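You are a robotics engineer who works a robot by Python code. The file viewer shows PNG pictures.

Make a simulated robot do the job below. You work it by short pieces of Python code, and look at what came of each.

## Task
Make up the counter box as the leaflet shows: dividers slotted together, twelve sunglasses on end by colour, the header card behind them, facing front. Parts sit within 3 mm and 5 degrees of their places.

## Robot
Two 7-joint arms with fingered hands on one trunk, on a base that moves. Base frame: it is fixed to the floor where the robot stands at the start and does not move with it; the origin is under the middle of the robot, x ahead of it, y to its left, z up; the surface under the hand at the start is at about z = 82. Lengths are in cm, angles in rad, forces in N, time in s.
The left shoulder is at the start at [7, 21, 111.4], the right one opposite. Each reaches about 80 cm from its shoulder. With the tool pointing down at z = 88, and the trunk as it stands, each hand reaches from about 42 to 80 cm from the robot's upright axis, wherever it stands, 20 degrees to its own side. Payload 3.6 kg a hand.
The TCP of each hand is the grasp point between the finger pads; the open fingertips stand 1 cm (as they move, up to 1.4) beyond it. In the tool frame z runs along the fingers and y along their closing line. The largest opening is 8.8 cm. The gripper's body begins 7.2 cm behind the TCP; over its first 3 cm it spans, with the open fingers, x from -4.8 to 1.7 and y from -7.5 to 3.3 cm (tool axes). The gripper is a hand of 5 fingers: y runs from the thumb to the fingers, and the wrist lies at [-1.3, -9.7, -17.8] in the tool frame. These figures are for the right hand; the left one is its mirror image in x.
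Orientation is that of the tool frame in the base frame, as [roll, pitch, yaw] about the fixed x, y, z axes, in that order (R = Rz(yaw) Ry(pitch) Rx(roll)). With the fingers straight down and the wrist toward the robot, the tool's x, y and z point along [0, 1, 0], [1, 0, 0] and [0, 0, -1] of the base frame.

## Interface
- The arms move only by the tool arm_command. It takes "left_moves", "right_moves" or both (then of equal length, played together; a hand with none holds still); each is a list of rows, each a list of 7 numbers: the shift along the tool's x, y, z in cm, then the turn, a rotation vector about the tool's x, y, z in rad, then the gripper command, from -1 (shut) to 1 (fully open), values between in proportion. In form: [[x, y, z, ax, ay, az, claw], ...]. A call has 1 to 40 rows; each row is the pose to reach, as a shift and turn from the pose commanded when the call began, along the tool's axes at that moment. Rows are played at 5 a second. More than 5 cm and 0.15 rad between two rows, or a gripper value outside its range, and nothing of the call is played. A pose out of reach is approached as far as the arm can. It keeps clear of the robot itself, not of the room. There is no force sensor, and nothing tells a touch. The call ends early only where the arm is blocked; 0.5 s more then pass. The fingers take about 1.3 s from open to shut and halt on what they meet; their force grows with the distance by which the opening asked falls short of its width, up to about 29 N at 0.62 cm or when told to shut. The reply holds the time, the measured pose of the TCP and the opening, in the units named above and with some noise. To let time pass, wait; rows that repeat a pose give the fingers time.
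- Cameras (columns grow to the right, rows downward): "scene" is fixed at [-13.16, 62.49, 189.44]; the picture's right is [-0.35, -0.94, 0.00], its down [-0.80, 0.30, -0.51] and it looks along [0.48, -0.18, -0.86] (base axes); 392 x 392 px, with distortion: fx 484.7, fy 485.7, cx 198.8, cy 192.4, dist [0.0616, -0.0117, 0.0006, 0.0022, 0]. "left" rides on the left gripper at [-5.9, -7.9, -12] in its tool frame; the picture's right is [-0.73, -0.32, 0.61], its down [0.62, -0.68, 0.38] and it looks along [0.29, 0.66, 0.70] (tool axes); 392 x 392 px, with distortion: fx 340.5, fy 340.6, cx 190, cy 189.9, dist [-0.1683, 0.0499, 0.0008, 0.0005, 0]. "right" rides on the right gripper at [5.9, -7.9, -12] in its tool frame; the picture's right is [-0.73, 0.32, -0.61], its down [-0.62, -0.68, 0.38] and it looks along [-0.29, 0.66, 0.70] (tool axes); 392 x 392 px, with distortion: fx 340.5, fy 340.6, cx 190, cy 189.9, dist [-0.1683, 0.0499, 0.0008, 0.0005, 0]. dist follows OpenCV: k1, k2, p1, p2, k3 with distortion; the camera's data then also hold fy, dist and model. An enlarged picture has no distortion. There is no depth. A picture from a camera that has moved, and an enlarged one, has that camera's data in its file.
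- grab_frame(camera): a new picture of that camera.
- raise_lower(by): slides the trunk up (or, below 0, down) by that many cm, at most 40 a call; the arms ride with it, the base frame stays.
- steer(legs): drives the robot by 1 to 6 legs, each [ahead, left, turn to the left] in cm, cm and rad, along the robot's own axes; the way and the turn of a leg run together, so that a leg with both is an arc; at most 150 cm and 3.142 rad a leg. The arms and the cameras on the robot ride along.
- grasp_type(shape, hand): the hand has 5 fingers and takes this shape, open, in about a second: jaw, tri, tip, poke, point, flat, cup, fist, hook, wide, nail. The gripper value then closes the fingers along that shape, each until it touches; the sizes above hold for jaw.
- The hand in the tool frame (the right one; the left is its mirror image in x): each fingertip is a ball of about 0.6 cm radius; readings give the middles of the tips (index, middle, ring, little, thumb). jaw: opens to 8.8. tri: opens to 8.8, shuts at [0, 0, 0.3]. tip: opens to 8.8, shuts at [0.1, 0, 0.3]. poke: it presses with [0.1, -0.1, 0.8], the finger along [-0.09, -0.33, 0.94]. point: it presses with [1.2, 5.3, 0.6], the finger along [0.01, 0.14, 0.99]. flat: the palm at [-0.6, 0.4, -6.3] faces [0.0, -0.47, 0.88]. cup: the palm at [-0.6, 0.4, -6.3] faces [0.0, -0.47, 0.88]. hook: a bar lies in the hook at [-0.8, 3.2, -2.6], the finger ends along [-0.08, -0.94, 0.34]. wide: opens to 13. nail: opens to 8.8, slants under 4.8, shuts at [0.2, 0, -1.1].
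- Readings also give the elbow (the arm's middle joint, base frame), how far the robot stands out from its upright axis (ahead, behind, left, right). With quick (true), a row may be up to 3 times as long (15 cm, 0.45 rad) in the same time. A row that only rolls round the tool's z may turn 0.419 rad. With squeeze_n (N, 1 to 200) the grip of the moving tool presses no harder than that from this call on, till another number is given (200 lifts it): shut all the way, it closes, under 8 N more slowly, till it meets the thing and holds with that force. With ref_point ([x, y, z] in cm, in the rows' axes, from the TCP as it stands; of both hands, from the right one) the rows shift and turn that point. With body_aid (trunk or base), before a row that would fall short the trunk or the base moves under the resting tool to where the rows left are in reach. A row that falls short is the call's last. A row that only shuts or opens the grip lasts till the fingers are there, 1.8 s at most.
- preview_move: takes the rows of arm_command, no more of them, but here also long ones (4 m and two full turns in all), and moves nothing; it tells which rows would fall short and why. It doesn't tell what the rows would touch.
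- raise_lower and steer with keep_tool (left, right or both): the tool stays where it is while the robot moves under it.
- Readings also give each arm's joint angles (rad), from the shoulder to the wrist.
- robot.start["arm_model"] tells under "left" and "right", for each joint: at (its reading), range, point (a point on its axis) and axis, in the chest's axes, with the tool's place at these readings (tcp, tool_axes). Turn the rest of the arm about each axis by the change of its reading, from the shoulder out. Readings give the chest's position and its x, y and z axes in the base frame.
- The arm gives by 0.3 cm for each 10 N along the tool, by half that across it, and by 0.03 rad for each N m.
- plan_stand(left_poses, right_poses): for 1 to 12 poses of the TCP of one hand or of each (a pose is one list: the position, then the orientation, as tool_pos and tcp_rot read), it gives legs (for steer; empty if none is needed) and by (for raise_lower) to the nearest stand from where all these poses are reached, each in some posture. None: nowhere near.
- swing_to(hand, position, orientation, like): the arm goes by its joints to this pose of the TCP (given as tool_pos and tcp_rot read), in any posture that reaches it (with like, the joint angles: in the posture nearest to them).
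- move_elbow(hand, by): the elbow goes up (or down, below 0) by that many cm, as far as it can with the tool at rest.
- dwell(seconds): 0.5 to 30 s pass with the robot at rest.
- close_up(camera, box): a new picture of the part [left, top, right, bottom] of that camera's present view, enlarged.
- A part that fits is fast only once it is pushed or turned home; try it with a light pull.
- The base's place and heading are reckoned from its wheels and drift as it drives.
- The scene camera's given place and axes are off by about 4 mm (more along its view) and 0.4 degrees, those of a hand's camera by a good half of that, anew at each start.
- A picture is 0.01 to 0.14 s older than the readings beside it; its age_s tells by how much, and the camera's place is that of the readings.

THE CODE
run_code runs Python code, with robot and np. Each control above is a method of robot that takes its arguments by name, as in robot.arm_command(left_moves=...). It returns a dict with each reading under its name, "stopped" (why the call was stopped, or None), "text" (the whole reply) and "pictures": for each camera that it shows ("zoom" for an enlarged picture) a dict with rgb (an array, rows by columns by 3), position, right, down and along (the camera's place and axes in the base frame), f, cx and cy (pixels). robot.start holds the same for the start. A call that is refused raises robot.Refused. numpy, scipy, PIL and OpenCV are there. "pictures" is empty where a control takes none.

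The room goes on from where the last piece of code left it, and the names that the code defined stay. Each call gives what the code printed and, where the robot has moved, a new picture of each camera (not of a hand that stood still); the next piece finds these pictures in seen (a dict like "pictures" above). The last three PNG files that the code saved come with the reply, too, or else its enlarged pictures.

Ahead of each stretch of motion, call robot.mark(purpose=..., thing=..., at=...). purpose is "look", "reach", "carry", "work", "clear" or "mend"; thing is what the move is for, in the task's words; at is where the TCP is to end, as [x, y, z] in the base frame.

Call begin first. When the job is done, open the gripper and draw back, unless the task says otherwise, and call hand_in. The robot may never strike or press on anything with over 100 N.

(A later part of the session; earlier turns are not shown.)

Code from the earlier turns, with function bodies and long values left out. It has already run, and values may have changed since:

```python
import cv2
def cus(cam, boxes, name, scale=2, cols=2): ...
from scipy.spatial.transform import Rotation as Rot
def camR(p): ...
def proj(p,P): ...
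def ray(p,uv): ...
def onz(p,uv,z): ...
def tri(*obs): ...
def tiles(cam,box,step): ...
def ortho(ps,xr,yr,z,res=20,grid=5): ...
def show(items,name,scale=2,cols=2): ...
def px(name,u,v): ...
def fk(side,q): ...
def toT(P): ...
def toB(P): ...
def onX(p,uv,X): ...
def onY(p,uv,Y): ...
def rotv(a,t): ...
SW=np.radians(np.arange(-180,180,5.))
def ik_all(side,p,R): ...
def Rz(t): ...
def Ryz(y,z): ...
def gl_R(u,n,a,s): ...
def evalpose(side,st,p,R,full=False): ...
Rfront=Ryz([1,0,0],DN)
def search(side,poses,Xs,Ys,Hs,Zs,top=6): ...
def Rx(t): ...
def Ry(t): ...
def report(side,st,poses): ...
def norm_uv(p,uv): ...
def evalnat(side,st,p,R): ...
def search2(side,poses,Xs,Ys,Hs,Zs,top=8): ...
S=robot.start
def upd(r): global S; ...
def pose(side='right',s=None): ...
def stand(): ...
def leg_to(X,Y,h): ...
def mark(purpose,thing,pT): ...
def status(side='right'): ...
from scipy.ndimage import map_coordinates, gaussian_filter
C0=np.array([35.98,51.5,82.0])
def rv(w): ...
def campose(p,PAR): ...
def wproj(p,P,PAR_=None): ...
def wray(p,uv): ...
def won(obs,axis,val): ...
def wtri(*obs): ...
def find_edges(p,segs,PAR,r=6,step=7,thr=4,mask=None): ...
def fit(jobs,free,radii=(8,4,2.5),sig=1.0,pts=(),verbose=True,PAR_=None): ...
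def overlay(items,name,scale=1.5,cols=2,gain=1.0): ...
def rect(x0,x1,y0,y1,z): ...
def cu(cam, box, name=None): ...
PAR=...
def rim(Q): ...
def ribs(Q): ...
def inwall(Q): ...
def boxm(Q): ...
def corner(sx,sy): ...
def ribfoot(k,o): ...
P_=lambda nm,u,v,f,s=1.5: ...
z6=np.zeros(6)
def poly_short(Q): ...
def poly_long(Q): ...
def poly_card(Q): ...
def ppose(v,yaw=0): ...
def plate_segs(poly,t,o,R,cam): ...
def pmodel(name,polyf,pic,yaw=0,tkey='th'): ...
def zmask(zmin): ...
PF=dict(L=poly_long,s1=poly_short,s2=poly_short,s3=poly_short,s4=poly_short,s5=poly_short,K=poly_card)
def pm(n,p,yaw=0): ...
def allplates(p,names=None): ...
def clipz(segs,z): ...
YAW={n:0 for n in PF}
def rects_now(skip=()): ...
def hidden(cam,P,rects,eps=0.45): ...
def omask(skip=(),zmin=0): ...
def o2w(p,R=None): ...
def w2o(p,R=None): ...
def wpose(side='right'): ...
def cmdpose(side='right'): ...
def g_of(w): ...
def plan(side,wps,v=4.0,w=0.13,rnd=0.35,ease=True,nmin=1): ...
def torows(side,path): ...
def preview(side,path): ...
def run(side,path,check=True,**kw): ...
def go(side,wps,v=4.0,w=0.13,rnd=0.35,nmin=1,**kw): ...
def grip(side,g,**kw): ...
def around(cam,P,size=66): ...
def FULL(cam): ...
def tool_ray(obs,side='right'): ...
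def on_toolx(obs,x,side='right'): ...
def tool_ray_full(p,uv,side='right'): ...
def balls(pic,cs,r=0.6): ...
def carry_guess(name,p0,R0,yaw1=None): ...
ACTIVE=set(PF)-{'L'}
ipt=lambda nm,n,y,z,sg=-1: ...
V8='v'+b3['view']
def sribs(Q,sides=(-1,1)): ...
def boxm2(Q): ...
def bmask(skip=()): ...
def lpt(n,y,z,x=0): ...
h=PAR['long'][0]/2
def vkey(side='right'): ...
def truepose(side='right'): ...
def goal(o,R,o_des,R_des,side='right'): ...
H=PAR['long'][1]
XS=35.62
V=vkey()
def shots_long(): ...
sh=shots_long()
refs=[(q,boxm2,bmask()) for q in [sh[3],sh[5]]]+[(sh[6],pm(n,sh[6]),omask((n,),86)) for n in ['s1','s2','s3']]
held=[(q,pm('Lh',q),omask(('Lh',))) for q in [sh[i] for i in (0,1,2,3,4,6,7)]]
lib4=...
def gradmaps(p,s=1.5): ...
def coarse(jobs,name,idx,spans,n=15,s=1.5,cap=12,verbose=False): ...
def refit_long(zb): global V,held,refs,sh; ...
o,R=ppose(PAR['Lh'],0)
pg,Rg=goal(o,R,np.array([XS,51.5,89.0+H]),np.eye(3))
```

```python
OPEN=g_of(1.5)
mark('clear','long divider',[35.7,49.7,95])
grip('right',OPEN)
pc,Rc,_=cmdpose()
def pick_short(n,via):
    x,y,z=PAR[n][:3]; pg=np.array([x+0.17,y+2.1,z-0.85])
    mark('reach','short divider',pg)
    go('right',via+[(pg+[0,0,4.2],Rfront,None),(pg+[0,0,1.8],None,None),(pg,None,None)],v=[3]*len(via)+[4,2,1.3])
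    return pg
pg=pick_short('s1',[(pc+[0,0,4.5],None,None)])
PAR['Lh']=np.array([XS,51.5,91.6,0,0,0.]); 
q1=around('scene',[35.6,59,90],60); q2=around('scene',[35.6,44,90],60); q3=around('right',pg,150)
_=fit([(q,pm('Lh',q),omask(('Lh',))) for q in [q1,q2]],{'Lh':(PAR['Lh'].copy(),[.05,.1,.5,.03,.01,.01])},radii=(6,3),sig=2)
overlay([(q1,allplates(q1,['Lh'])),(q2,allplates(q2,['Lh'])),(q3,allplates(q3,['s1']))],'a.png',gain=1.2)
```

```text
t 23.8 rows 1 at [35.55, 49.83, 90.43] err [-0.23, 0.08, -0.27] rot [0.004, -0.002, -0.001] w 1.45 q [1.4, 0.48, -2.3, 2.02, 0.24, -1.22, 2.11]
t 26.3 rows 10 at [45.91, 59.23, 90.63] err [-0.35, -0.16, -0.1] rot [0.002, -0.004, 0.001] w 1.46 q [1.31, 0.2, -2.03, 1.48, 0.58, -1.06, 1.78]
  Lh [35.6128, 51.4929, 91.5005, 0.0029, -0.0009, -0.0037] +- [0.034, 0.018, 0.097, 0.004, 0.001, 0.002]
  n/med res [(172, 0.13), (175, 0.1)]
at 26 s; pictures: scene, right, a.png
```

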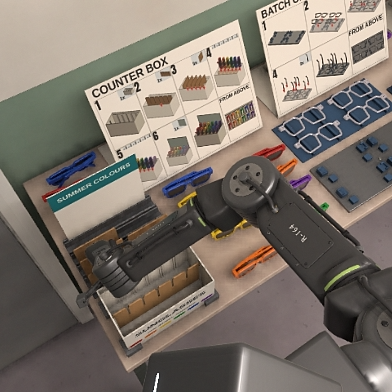

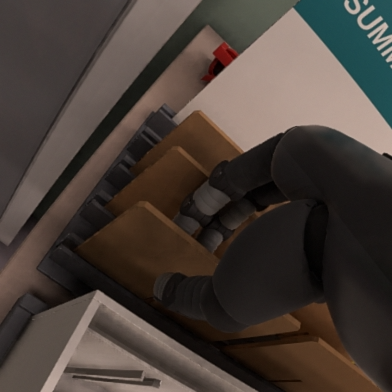

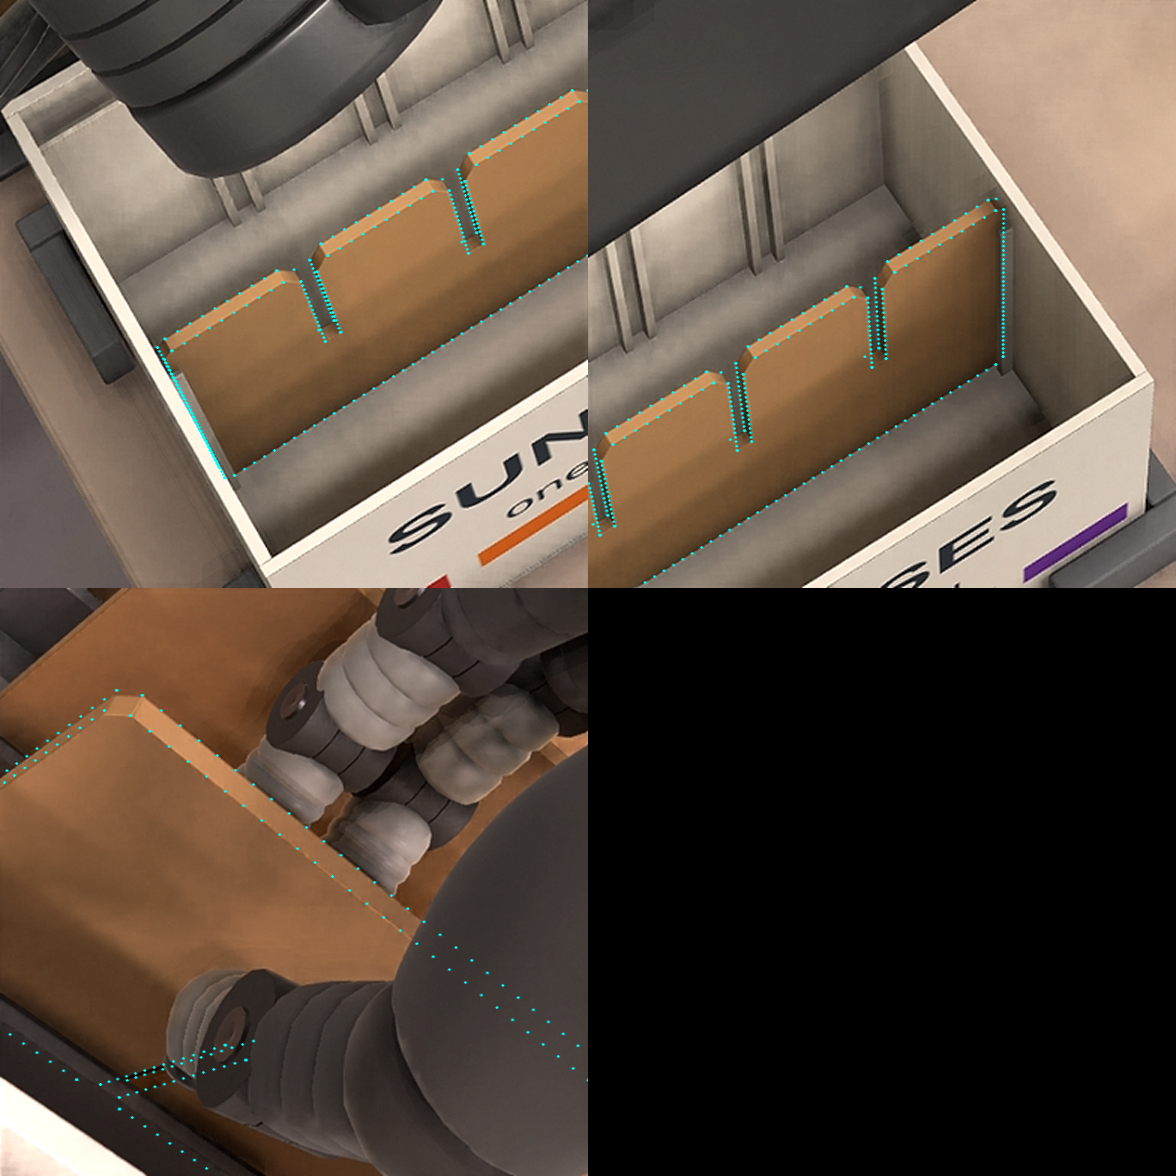

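```python
PAR['short'][1]=9.3; PAR['short'][3]=4.65; PAR['short'][5]=0.33
R_in=Rfront.T@rv([0,0.048,-0.0335])   # plate axes in the tool frame, as found with the long divider
o_in=np.array([-2.1,-0.12,-0.95])     # plate's top middle in the tool frame (commanded pose)
def carry_short(n,k):
    global HN
    grip('right',-1,squeeze_n=10)
    pc,Rc,_=cmdpose(); Hs=PAR['short'][1]
    od=np.array([35.61,C0[1]+k*PAR['rib'][1],92.75+Hs]); Rd=Rz(np.pi/2)
    Rt=Rd@R_in.T; pt=od-Rt@o_in
    mark('carry','short divider',pt-[0,0,10.5])
    go('right',[(pc+[0,0,3],None,None),([pc[0]-0.2,pc[1],100.8],None,None),((pc+pt)/2*[1,1,0]+[0,0,102.6],Rz(np.pi/4)@Rfront,None),(pt+[0,0,0.7],Rt,None),(pt,None,None)],v=[2,3,3,3,1],w=0.14)
    HN=n+'h'; PF[HN]=poly_short; YAW[HN]=np.pi/2; PAR[HN]=np.concatenate([od,[0,0,0]]); ACTIVE.discard(n); ACTIVE.add(HN)
    print(S['right_fingertips'])
def allplates(p,names=None): return np.concatenate([pm(n,p,YAW[n])(PAR) for n in (names or ACTIVE)])
carry_short('s1',2)
y=PAR[HN][1]
sh=[around('scene',[35.6,y,96],66),around('right',[31,y,93],110),around('right',[36,y,94],110),around('right',[40.5,y,92.5],110)]
overlay([(q,np.concatenate([allplates(q,[HN,'Lh']),boxm(PAR)])) for q in sh],'a.png',gain=1.2)
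```

```text
t 27.5 rows 1 at [46.09, 59.28, 90.47] err [-0.17, -0.11, -0.26] rot [0.002, -0.004, 0.001] w 0.00 q [1.31, 0.2, -2.03, 1.47, 0.58, -1.06, 1.78]
t 31.7 rows 18 at [33.37, 58.65, 100.91] err [-0.14, -0.13, -0.2] rot [0.001, -0.002, 0.002] w 0.00 q [1.95, 0.25, -2.57, 1.91, 0.5, 0.15, 1.05]
[[0.84, 0.45, 0.29], [-0.77, 0.47, 0.37], [-2.18, -0.51, -5.44], [-3.17, -0.68, -5.9], [0.0, -0.55, 0.18]]
at 32 s; pictures: scene, right, a.png
```

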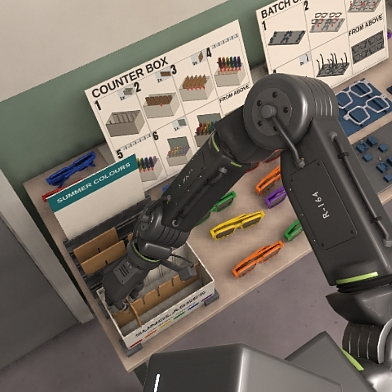

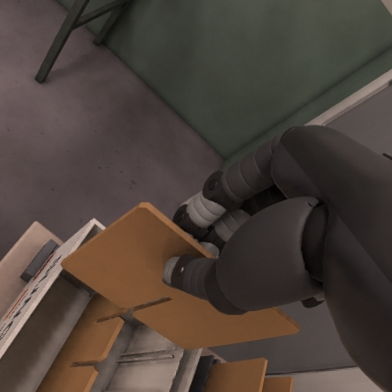

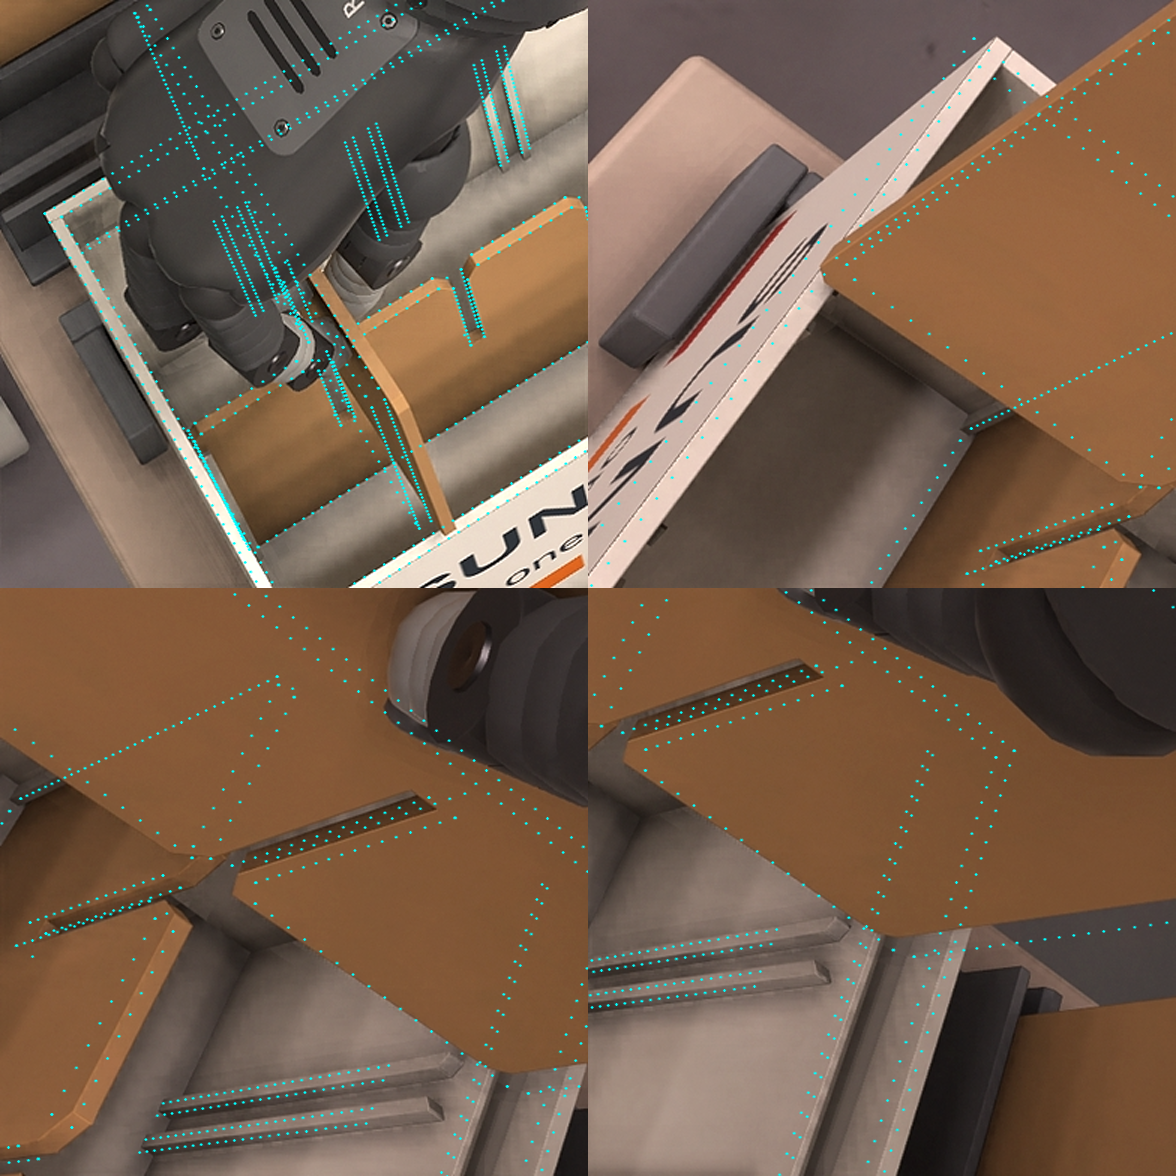

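```python
status()
def posture(side,p,R,sws=(-150,-135,-120,-105,-90,-75,-60,-45),b=0):
    po,Ro=w2o(p,R); r=evalpose(side,stand(),po,Ro,True)
    if r==-1: print('out'); return
    Q,E,m=r
    for s in sws:
        i=np.abs(np.degrees(SW)-s).argmin(); print('  sw',s,Q[b,i],np.round(E[i]),round(m[b,i],2))
pc,Rc,_=cmdpose(); posture('right',pc,Rc); print(); posture('right',[49.7,59.4,90.7],Rfront); print(); posture('right',[46.2,59.4,102],Rfront)
```

```text
t 31.7 right T [ 32.74  58.78 100.91] y [-0.036, 0.998, 0.049] z [0.001, 0.049, -0.999] w 0.0 q [ 1.95  0.25 -2.57  1.91  0.5   0.15  1.05] E [ 28.  31. 141.] stand [ -8.18  58.76   0.01 132.49]
  sw -150 [ 2.02  0.15 -2.67  1.88 -2.19 -0.25 -2.46] [ 27.  35. 143.] -0.1
  sw -135 [ 1.9   0.32 -2.48  1.88  2.94 -0.16 -1.43] [ 28.  30. 140.] -0.08
  sw -120 [ 1.74  0.47 -2.26  1.88  2.04 -0.3  -0.66] [ 27.  26. 136.] 0.31
  sw -105 [ 1.54  0.58 -2.    1.88  1.73 -0.51 -0.49] [ 26.  23. 130.] 0.57
  sw -90 [ 1.3   0.64 -1.7   1.88  1.56 -0.72 -0.46] [ 24.  22. 125.] 0.63
  sw -75 [ 1.04  0.63 -1.38  1.88  1.43 -0.94 -0.48] [ 22.  22. 120.] 0.48
  sw -60 [ 0.81  0.56 -1.09  1.88  1.31 -1.15 -0.54] [ 20.  24. 115.] 0.26
  sw -45 [ 0.61  0.44 -0.83  1.88  1.18 -1.35 -0.61] [ 17.  27. 110.] 0.06

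  sw -150 [ 1.64 -0.17 -2.67  1.27  0.99 -0.59  2.11] [ 29.  44. 132.] -0.1
  sw -135 [ 1.56 -0.04 -2.47  1.27  0.9  -0.72  1.96] [ 29.  41. 130.] 0.1
  sw -120 [ 1.45  0.07 -2.25  1.27  0.8  -0.84  1.81] [ 29.  38. 127.] 0.31
  sw -105 [ 1.32  0.15 -2.02  1.27  0.68 -0.95  1.66] [ 28.  36. 124.] 0.46
  sw -90 [ 1.17  0.2  -1.79  1.27  0.56 -1.04  1.5 ] [ 27.  35. 120.] 0.37
  sw -75 [ 1.02  0.21 -1.54  1.27  0.43 -1.12  1.34] [ 25.  34. 117.] 0.3
  sw -60 [ 0.87  0.19 -1.3   1.27  0.29 -1.17  1.18] [ 23.  35. 113.] 0.24
  sw -45 [ 0.72  0.13 -1.06  1.27  0.14 -1.21  1.01] [ 20.  36. 110.] 0.21

  sw -150 [ 1.99 -0.09 -2.55  1.67  1.08 -0.69  2.12] [ 27.  42. 143.] 0.01
  sw -135 [ 1.87  0.06 -2.37  1.67  1.01 -0.86  1.98] [ 29.  38. 140.] 0.19
  sw -120 [ 1.73  0.18 -2.17  1.67  0.92 -1.03  1.84] [ 29.  35. 136.] 0.39
  sw -105 [ 1.55  0.27 -1.95  1.67  0.81 -1.18  1.69] [ 29.  32. 131.] 0.23
  sw -90 [ 1.36  0.32 -1.72  1.67  0.69 -1.32  1.54] [ 28.  31. 126.] 0.1
  sw -75 [ 1.16  0.33 -1.47  1.67  0.55 -1.43  1.38] [ 26.  31. 121.] -0.02
  sw -60 [ 0.97  0.29 -1.23  1.67  0.4  -1.52  1.2 ] [ 24.  32. 116.] -0.11
  sw -45 [ 0.79  0.2  -1.01  1.67  0.23 -1.58  1.01] [ 22.  34. 112.] -0.17
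at 32 s; pictures: none, as the robot has not moved
```

```python
def boxm3(Q): return np.concatenate([rim(Q),ribs(Q),inwall(Q)])
def handmask(mk):
    # leaves out the part of the hand camera's view that the hand itself covers
    poly=np.array([[392,120],[300,120],[265,138],[205,168],[168,212],[200,245],[158,258],[158,288],[200,305],[235,318],[300,312],[392,392]],np.float32)
    def f(p,P,uv,i):
        m=mk(p,P,uv,i) if mk else np.ones(len(P),bool)
        if p['cam']=='right':
            x=(uv[:,0]-p['cx'])/p['f']; y=(uv[:,1]-p['cy'])/p.get('fy',p['f']); r2=x*x+y*y; s=1-0.1683*r2+0.0499*r2*r2
            m=m&np.array([cv2.pointPolygonTest(poly,(float(190+340.5*a),float(190+340.5*b)),False)<0 for a,b in zip(x*s,y*s)])
        return m
    return f
def measure_short(k,ztop,first=False,show=True):
    global sh,refs,held,V
    y=C0[1]+k*PAR['rib'][1]; V=vkey(); PAR[V]=np.zeros(6); PAR[HN]=np.array([35.61,y,ztop,0,0,0.])
    sh=[around('scene',[33.5,y,ztop-6],60),cu('right',[0,200,130,330]),cu('right',[70,272,190,392]),cu('right',[150,285,257,392]),cu('right',[70,185,190,305]),cu('right',[215,285,322,392]),cu('right',[0,290,102,392])]
    stat=['Lh']+[n for n in ACTIVE if n!=HN and n not in ('Lh','K')]
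    refs=[(q,boxm3,handmask(bmask())) for q in sh[1:]]+[(q,pm(n,q,YAW[n]),handmask(omask((n,),84.6 if n[-1]!='h' else 0))) for q in sh[1:] for n in stat]
    refs=[j for j in refs if len(find_edges(j[0],j[1](PAR),PAR,r=10,mask=j[2]))>6]
    held=[(q,pm(HN,q,YAW[HN]),handmask(omask((HN,)))) for q in sh[:6]]
    coarse(refs,V,(0,1,2),(.6,.6,.6),n=25,s=2,verbose=True)
    fit(refs,{V:(z6,[.25,.25,.25,.004,.004,.004])},radii=(8,4),sig=2,verbose=False)
    coarse(held[1:],HN,(0,1,2),(.6,.8,.6),n=25,s=2,verbose=True)
    coarse(held[1:],HN,(1,3,5),(.3,.06,.06),n=25,s=2,verbose=True)
    fr={HN:(PAR[HN].copy(),[1,1,1,.1,.1,.1])}
    if first: fr['short']=(PAR['short'].copy(),[.03,.3,.02,.3,.05,.05])
    fit(held[1:],fr,radii=(14,7,4),sig=2,verbose=False)
    fr[V]=(z6,[.25,.25,.25,.004,.004,.004])
    fit(held+refs,fr,radii=(5,3),sig=2)
    Hs=PAR['short'][1]; hs=PAR['short'][0]/2
    print('front/back lower corners',lpt(HN,hs,-Hs),lpt(HN,-hs,-Hs),'want y',round(y,2),'x',35.61-hs,35.61+hs)
    if show: overlay([(q,np.concatenate([allplates(q,[HN,'Lh']),boxm(PAR)])) for q in sh[:4]],'a.png',gain=1.2)
measure_short(2,102.05,True)
```

```text
coarse vr15 [-0.2  -0.15 -0.05] 2.63 median 1.06
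  coarse s1h [-0.25  0.07 -0.5 ] 1.84 median 0.41
  coarse s1h [ 0.1  -0.02  0.02] 2.08 median 1.01
  s1h [35.235, 58.4948, 101.9905, -0.0029, 0.0095, 0.0338] +- [0.016, 0.01, 0.022, 0.001, 0.002, 0.001]
  short [10.3584, 9.3817, 0.3801, 4.6324, 0.2172, 0.3443] +- [0.02, 0.026, 0.01, 0.027, 0.03, 0.035]
  vr15 [-0.217, -0.1633, 0.0427, -0.0021, -0.0003, 0.0005] +- [0.01, 0.031, 0.015, 0.001, 0.0, 0.001]
  n/med res [(100, 0.21), (100, 0.37), (110, 0.24), (97, 0.27), (184, 0.29), (64, 0.1), (250, 0.66), (204, 0.37), (200, 0.42), (114, 0.96), (155, 0.8), (88, 0.2), (189, 0.35), (3, 1.65), (10, 0.22), (24, 1.2), (27, 0.31), (188, 0.3)]
front/back lower corners [29.97 58.29 92.66] [40.32 58.64 92.56] want y 58.69 x 30.43081614653721 40.78918385346279
at 32 s; pictures: a.png
```

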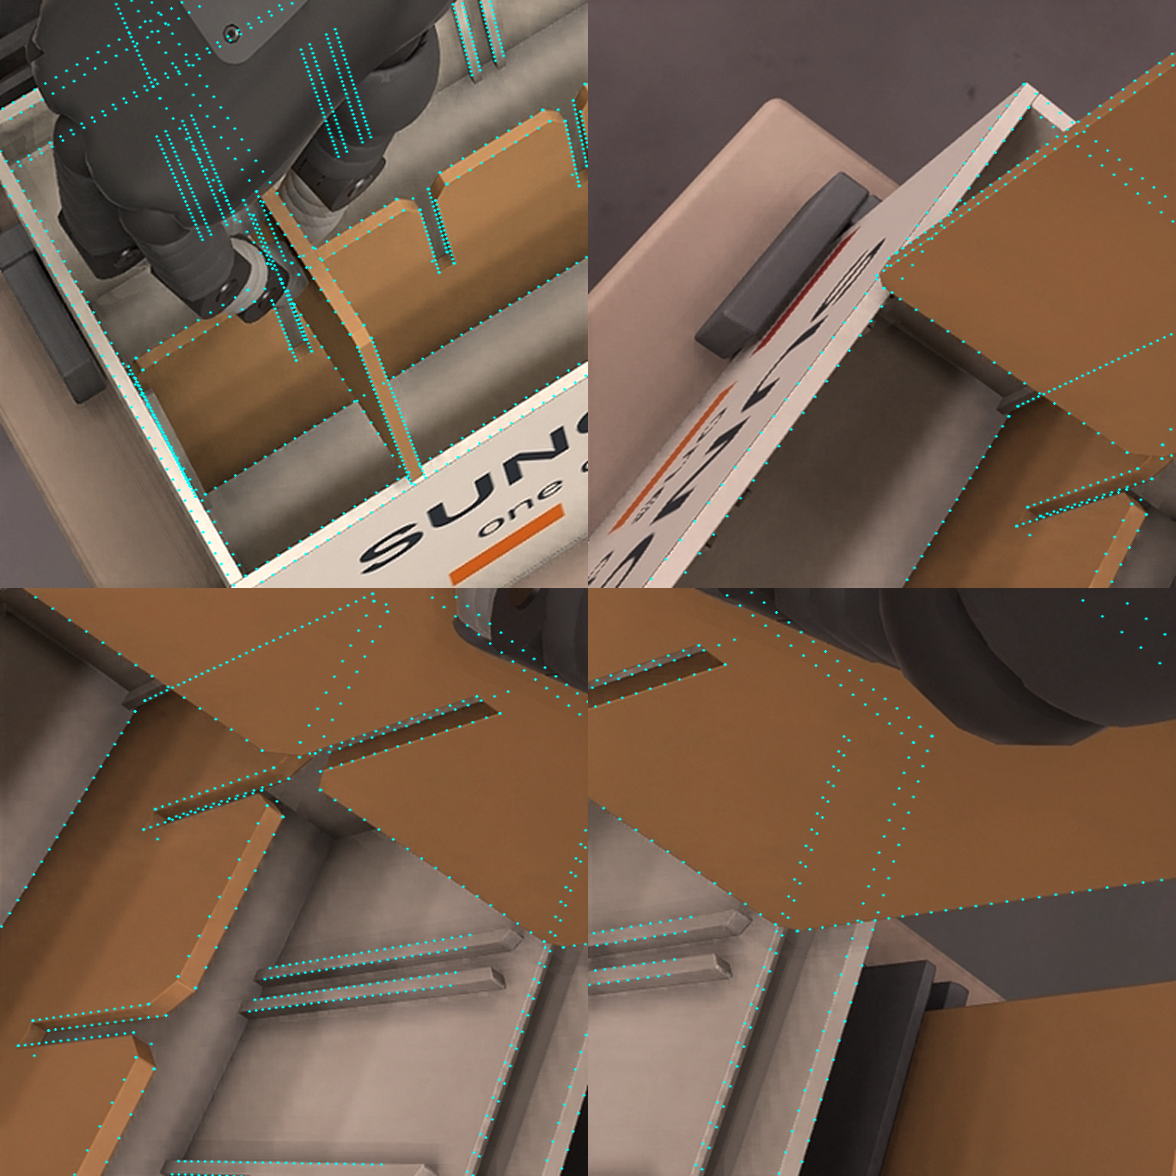

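```python
def feed_short(k,zb,zcorr=None,v=0.9):
    y=C0[1]+k*PAR['rib'][1]; Hs=PAR['short'][1]; o,R=ppose(PAR[HN],YAW[HN]); zc=zcorr if zcorr is not None else o[2]-Hs-0.8
    pg,Rg=goal(o,R,np.array([35.61,y,zc+Hs]),Rz(np.pi/2))
    go('right',[(pg,Rg,None),(pg-[0,0,zc-zb],None,None)],v=[0.5,v],w=0.03,rnd=0.25)
o,R=ppose(PAR[HN],YAW[HN]); pt,Rt=truepose(); pc,Rc,_=cmdpose()
print('in hand',Rt.T@(o-pt),Rot.from_matrix(R_in.T@Rt.T@R).as_rotvec(),'true-cmd',pt-pc)
feed_short(2,90.0,92.45)
measure_short(2,90.0+9.38)
```

```text
in hand [-2.09  0.   -1.05] [0.01 0.   0.03] true-cmd [-0.35 -0.31 -0.17]
t 33.1 rows 5 at [33.84, 58.96, 98.26] err [-0.05, -0.09, -0.22] rot [0.007, -0.003, -0.001] w 0.00 q [1.85, 0.28, -2.53, 1.87, 0.49, 0.09, 1.02]
  coarse vr16 [-0.35 -0.15  0.  ] 2.6 median 0.94
  coarse s1h [-0.1  -0.13  0.4 ] 1.98 median 0.54
  coarse s1h [-0.05  0.01  0.  ] 2.02 median 0.94
  s1h [35.5391, 58.6258, 99.6122, -0.0006, -0.0057, -0.0098] +- [0.01, 0.01, 0.019, 0.001, 0.002, 0.001]
  vr16 [-0.3023, -0.1511, 0.0432, -0.0037, 0.0006, 0.0061] +- [0.008, 0.028, 0.013, 0.001, 0.0, 0.001]
  n/med res [(83, 0.63), (86, 0.54), (105, 0.31), (96, 0.27), (148, 0.54), (39, 0.57), (348, 0.59), (116, 0.15), (242, 0.32), (198, 0.85), (60, 0.31), (193, 0.84), (72, 0.22), (208, 0.34), (0, None), (16, 2.88), (28, 1.83), (142, 0.38)]
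front/back lower corners [30.41 58.67 90.2 ] [40.77 58.57 90.26] want y 58.69 x 30.43081614653721 40.78918385346279
at 33 s; pictures: scene, right, a.png
```

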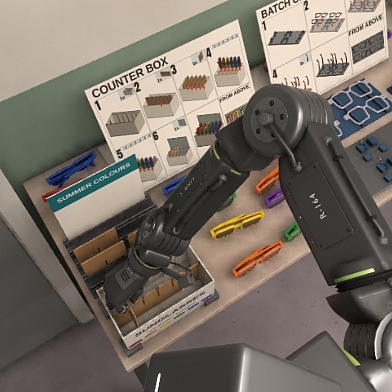

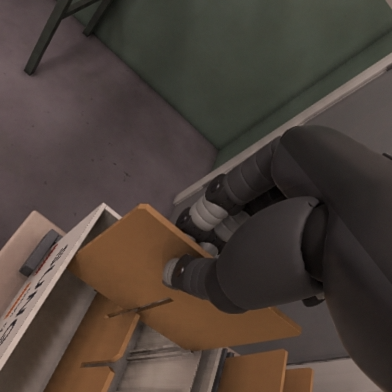

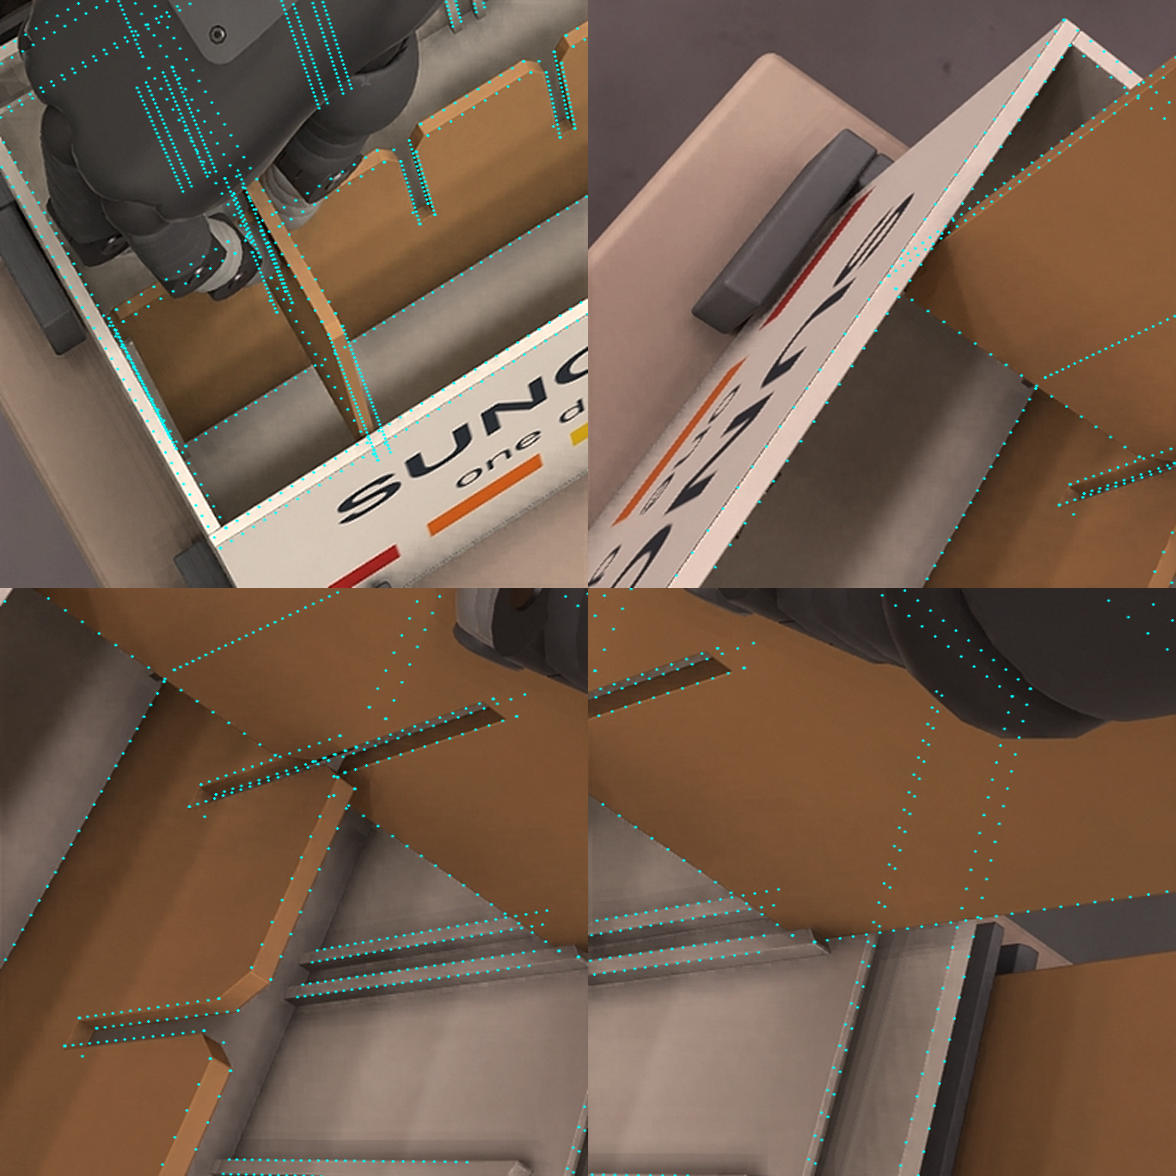

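```python
PAR['bp']=np.zeros(3)
def bx(Q,s):
    d=Q['bp']; return (np.asarray(s)-C0)@rv([0,0,d[2]]).T+C0+[d[0],d[1],0]
def boxm3(Q): return bx(Q,np.concatenate([rim(Q),ribs(Q),inwall(Q)]))
def boxrim(Q): return bx(Q,rim(Q))
def fit_box(extra=()):
    qs=[around('scene',P,56) for P in ([30.5,61,92],[30.5,42,92],[41,61,92],[41,42,92])]
    jb=[(q,boxrim,None) for q in qs]
    coarse(jb,'bp',(0,1,2),(.3,.3,.02),n=21,s=1.2)
    fit(jb,{'bp':(np.zeros(3),[.3,.3,.02])},radii=(3,2),sig=2)
    return qs
qs=fit_box()
overlay([(q,boxm3(PAR)) for q in qs],'b.png')
```

```text
bp [-0.0145, 0.0397, -0.0071] +- [0.006, 0.004, 0.001]
  n/med res [(145, 0.3), (138, 0.35), (84, 0.14), (95, 0.26)]
at 33 s; pictures: b.png
```

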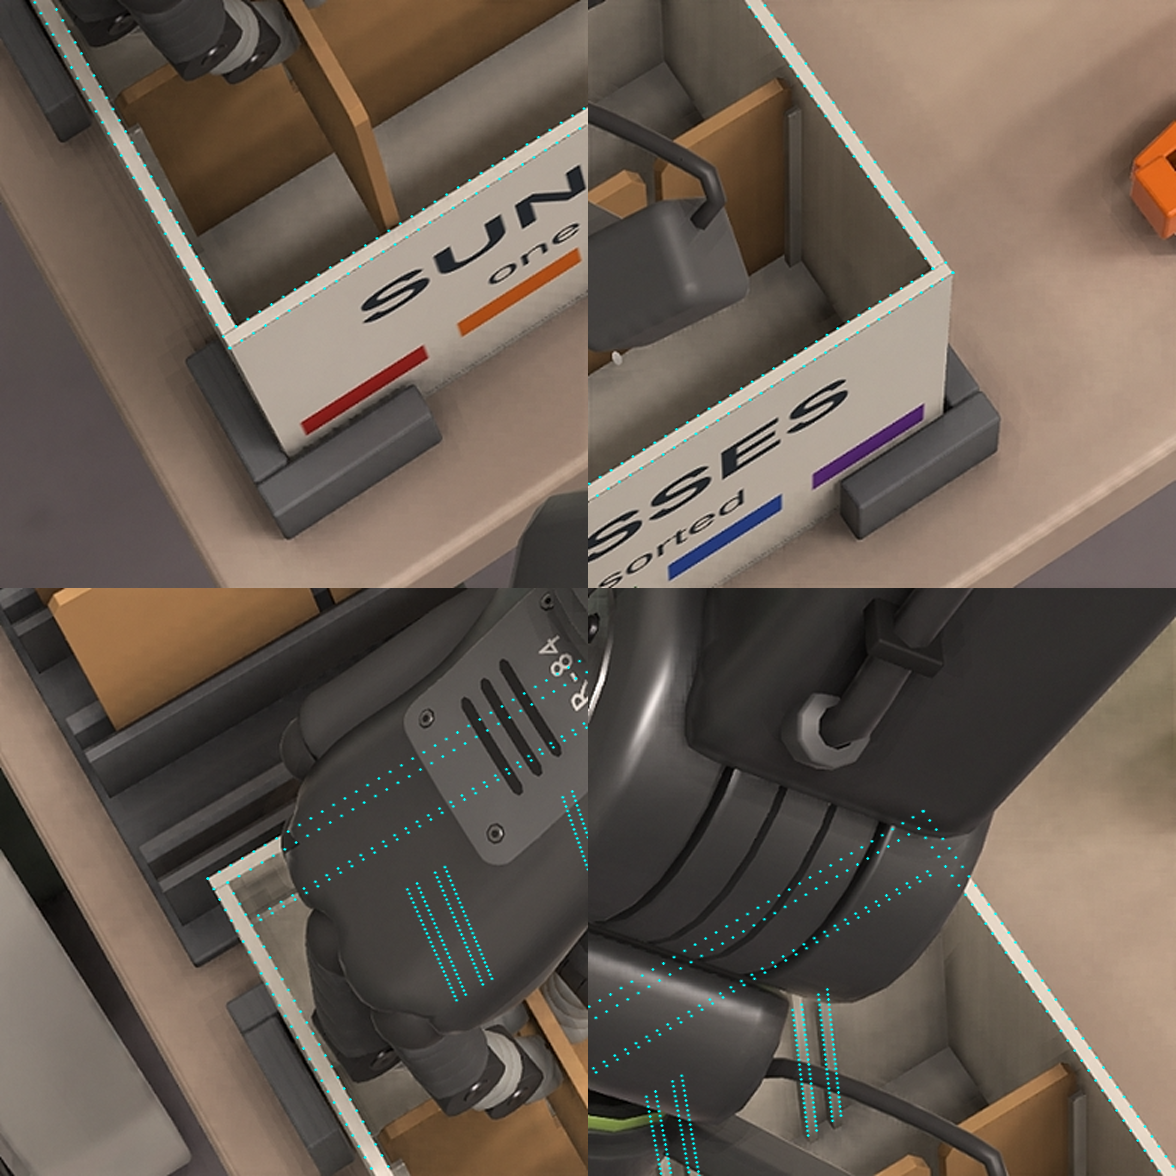

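```python
INBOX={'Lh':np.array([35.61,51.495,91.5,0,0,0.])}
def sync_inbox():
    for n,v in INBOX.items():
        PAR[n]=np.concatenate([bx(PAR,v[:3]),v[3:]+[0,0,PAR['bp'][2]]])
sync_inbox()
def measure_short(k,ztop,show=True,init=None):
    global sh,refs,held,V
    c=bx(PAR,[35.61,C0[1]+k*PAR['rib'][1],ztop]); y=c[1]; V=vkey(); PAR[V]=np.array([-.25,-.15,0,0,0,0.]); PAR[HN]=np.concatenate([c,[0,0,PAR['bp'][2]]]) if init is None else init.copy()
    sh=[around('scene',[33.5,y,ztop-5],56),cu('right',[0,200,130,330]),cu('right',[70,272,190,392]),cu('right',[150,285,257,392]),cu('right',[70,185,190,305]),cu('right',[215,285,322,392]),cu('right',[0,290,102,392])]
    stat=['Lh']+[n for n in ACTIVE if n!=HN and n not in ('Lh','K')]
    refs=[(q,boxm3,handmask(bmask())) for q in sh[1:]]+[(q,pm(n,q,YAW[n]),handmask(omask((n,),84.6 if n[-1]!='h' else 87.5))) for q in sh[1:] for n in stat]
    refs=[j for j in refs if len(find_edges(j[0],j[1](PAR),PAR,r=10,mask=j[2]))>6]
    held=[(q,pm(HN,q,YAW[HN]),handmask(omask((HN,)))) for q in sh[:6]]
    VPR=(np.array([-.25,-.15,0,0,0,0.]),[.25,.25,.25,.004,.004,.004])
    coarse(refs,V,(0,1,2),(.5,.5,.5),n=25,s=2)
    fit(refs,{V:VPR},radii=(8,4),sig=2,verbose=False)
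    fr={HN:(PAR[HN].copy(),[.4,.4,.4,.04,.02,.04])}
    coarse(held[1:],HN,(0,1,2),(.6,.6,.5),n=25,s=2)
    coarse(held[1:],HN,(1,3,5),(.3,.06,.06),n=25,s=2)
    fit(held[1:],fr,radii=(14,7,4),sig=2,verbose=False)
    # slide along the hand camera's line of sight until the scene camera agrees
    for it in range(2):
        fr[V]=VPR; fit(held[:1]*3+held[1:]+refs,fr,radii=(7,3) if it==0 else (3,),sig=2,verbose=it==1)
    Hs=PAR['short'][1]; hs=PAR['short'][0]/2
    w=bx(PAR,[[35.61-hs,C0[1]+k*PAR['rib'][1],0],[35.61+hs,C0[1]+k*PAR['rib'][1],0]])
    print('lower corner errors front',lpt(HN,hs,-Hs)-w[0],'back',lpt(HN,-hs,-Hs)-w[1])
    if show: overlay([(q,np.concatenate([allplates(q,[HN,'Lh']),boxm3(PAR)])) for q in sh[:4]],'a.png',gain=1.2)
measure_short(2,99.5)
```

```text
s1h [35.5604, 58.6049, 99.6082, 0.0045, -0.0058, -0.0151] +- [0.011, 0.007, 0.017, 0.001, 0.002, 0.001]
  vr16 [-0.3504, -0.13, -0.0224, -0.0006, -0.0015, 0.0001] +- [0.014, 0.026, 0.019, 0.001, 0.001, 0.0]
  n/med res [(96, 0.78), (96, 0.78), (96, 0.78), (88, 0.58), (104, 0.31), (93, 0.2), (144, 0.62), (39, 0.3), (352, 0.55), (115, 0.13), (242, 0.24), (201, 0.69), (60, 0.14), (193, 0.93), (19, 1.03), (112, 0.96), (7, 2.33), (34, 1.12), (38, 0.34), (16, 1.1)]
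lower corner errors front [-0.03 -0.04 90.2 ] back [-0.03 -0.12 90.26]
at 33 s; pictures: a.png
```

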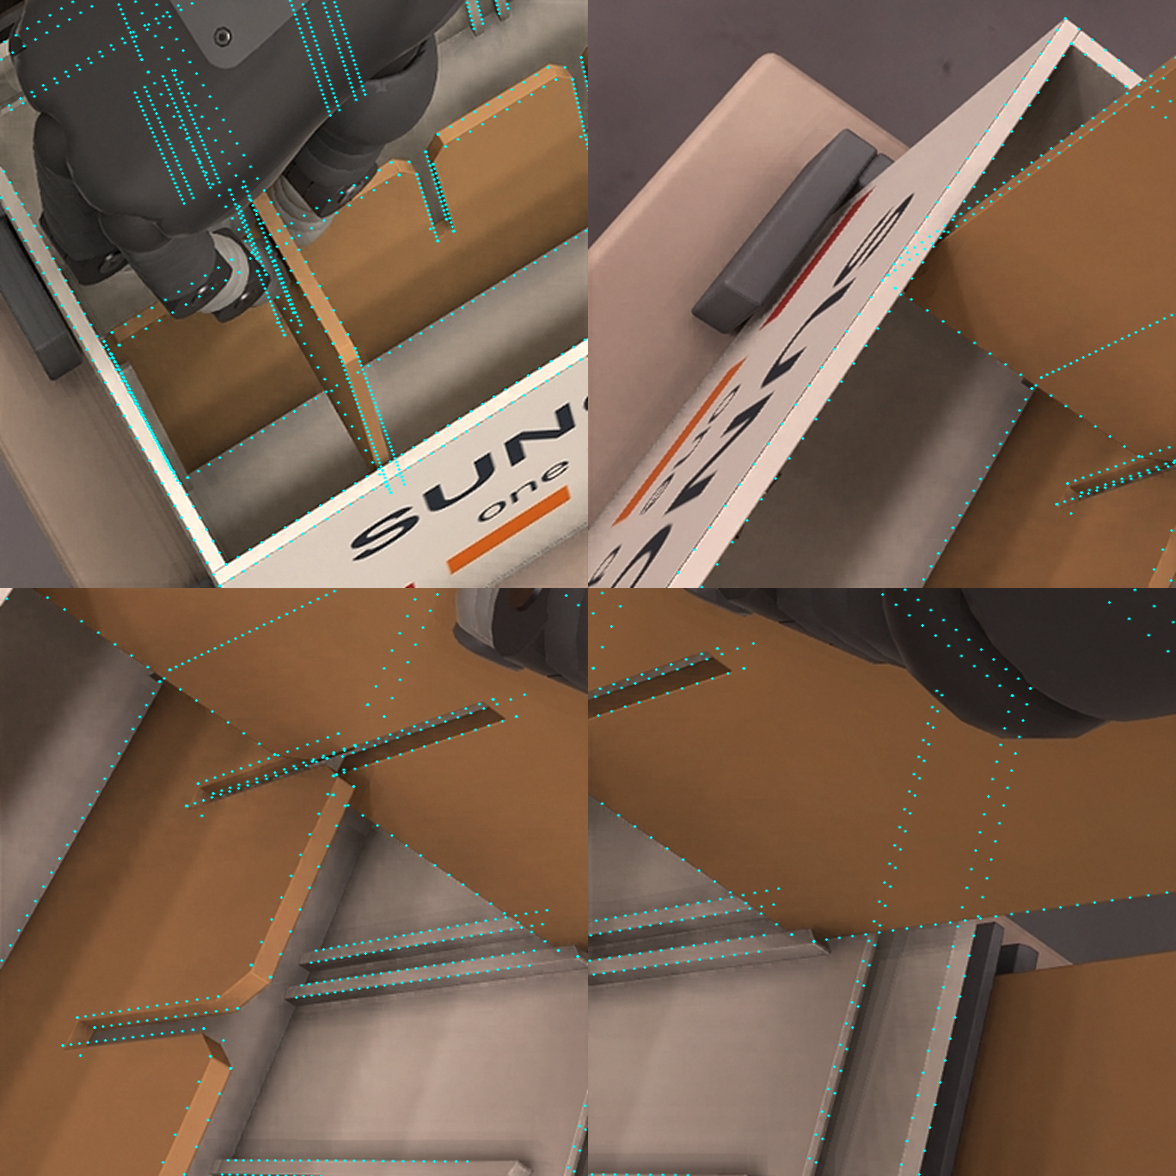

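```python
pc,Rc,_=cmdpose()
go('right',[(pc+[0.03,0,-2],None,None),(pc+[0.03,0,-7.8],None,None)],v=[1.2,1.5],rnd=0.25)
qs=fit_box(); sync_inbox()
PAR[HN]=np.concatenate([bx(PAR,[35.61,58.69,91.55]),[0,0,PAR['bp'][2]]])
q1=around('scene',[33.5,58.7,90],50); q2=FULL('right')
overlay([(q1,np.concatenate([allplates(q1,[HN,'Lh']),boxrim(PAR)])),(q2,[])],'a.png',gain=1.2)
```

```text
t 34.9 rows 7 at [33.87, 58.99, 90.36] err [-0.05, -0.06, -0.32] rot [0.004, -0.002, 0.0] w 0.00 q [1.59, 0.27, -2.49, 1.68, 0.43, 0.08, 0.93]
  bp [-0.0292, 0.0391, -0.0062] +- [0.006, 0.004, 0.001]
  n/med res [(144, 0.33), (109, 0.14), (139, 0.09), (58, 0.21)]
at 35 s; pictures: scene, right, a.png
```

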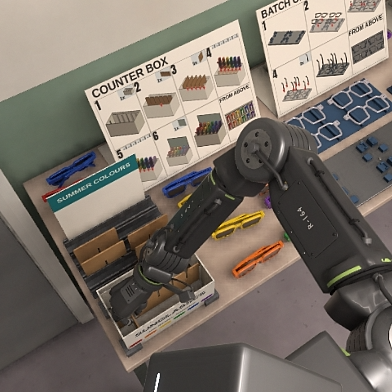

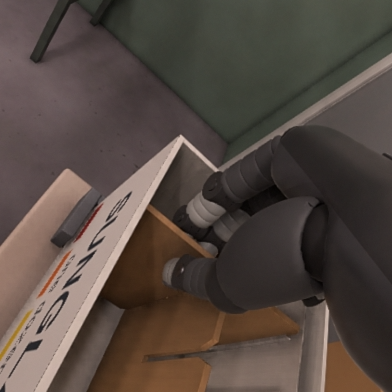

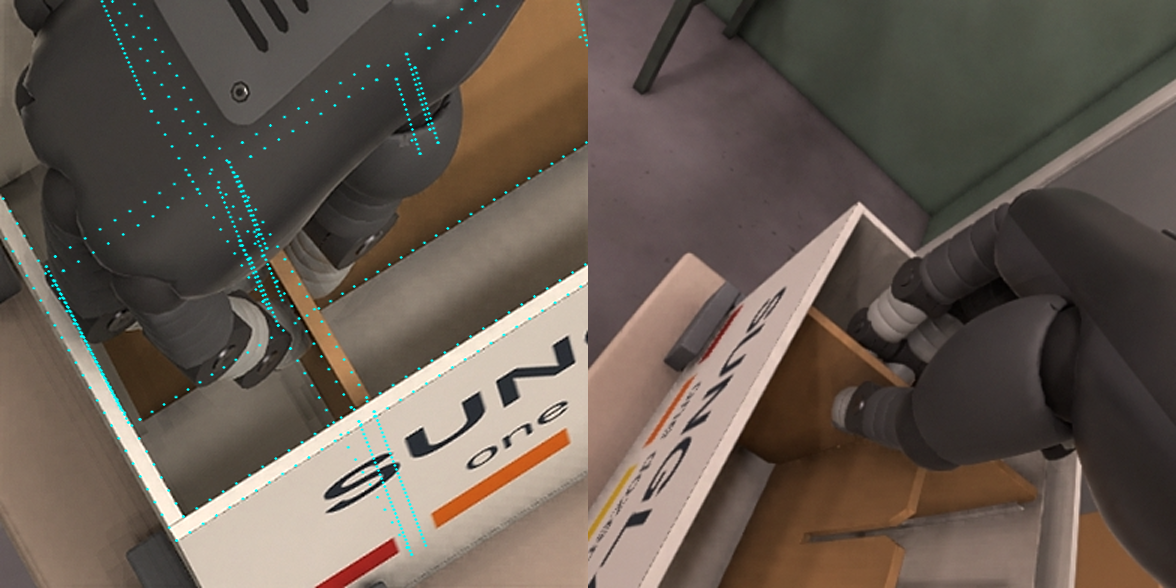

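```python
pOK,ROK,_=cmdpose(); pOK=pOK+[0,-0.05,0]; kOK=2
def release_short(k):
    pc,Rc,_=cmdpose(); mark('clear','short divider',pc+[0,0,5]); grip('right',OPEN)
    INBOX[HN]=np.array([35.61,C0[1]+k*PAR['rib'][1],91.55,0,0,0.]); sync_inbox()
    return pc
def pick_short(n,via):
    x,y,z=PAR[n][:3]; pg=np.array([x+0.2,y+2.1,z-0.85])
    mark('reach','short divider',pg)
    go('right',via+[(pg+[0,0,4.5],Rfront,None),(pg+[0,0,1.8],None,None),(pg,None,None)],v=[3]*len(via)+[4,2,1.3],w=0.145)
    return pg
def carry_short(n,k):
    global HN
    grip('right',-1,squeeze_n=10)
    pc,Rc,_=cmdpose(); pt=pOK+[0,(k-kOK)*PAR['rib'][1],10.45]
    mark('carry','short divider',pt-[0,0,10.45])
    go('right',[(pc+[0,0,3],None,None),([pc[0]-0.2,pc[1],100.8],None,None),((pc+pt)/2*[1,1,0]+[0,0,102.6],Rz(np.pi/4)@Rfront,None),(pt+[0,0,0.7],ROK,None),(pt,None,None)],v=[2,3,3,3,1],w=0.145)
    HN=n+'h'; PF[HN]=poly_short; YAW[HN]=np.pi/2; PAR[HN]=np.zeros(6); ACTIVE.discard(n); ACTIVE.add(HN)
pc=release_short(2)
pg=pick_short('s2',[(pc+[0,0,4.5],None,None)])
q1=around('scene',[35.6,58.7,90],50); q3=around('right',pg,150)
overlay([(q1,allplates(q1,['Lh','s1h'])),(q3,allplates(q3,['s2']))],'b.png',gain=1.2)
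```

```text
t 36.7 rows 1 at [33.9, 58.91, 90.42] err [-0.02, -0.14, -0.26] rot [0.006, -0.004, 0.001] w 1.50 q [1.59, 0.27, -2.49, 1.68, 0.43, 0.07, 0.93]
t 40.6 rows 17 at [49.52, 59.07, 90.29] err [-0.27, -0.31, -0.41] rot [0.005, -0.001, 0.001] w 1.35 q [1.31, 0.16, -2.02, 1.31, 0.65, -0.96, 1.68]
at 41 s; pictures: scene, right, b.png
```

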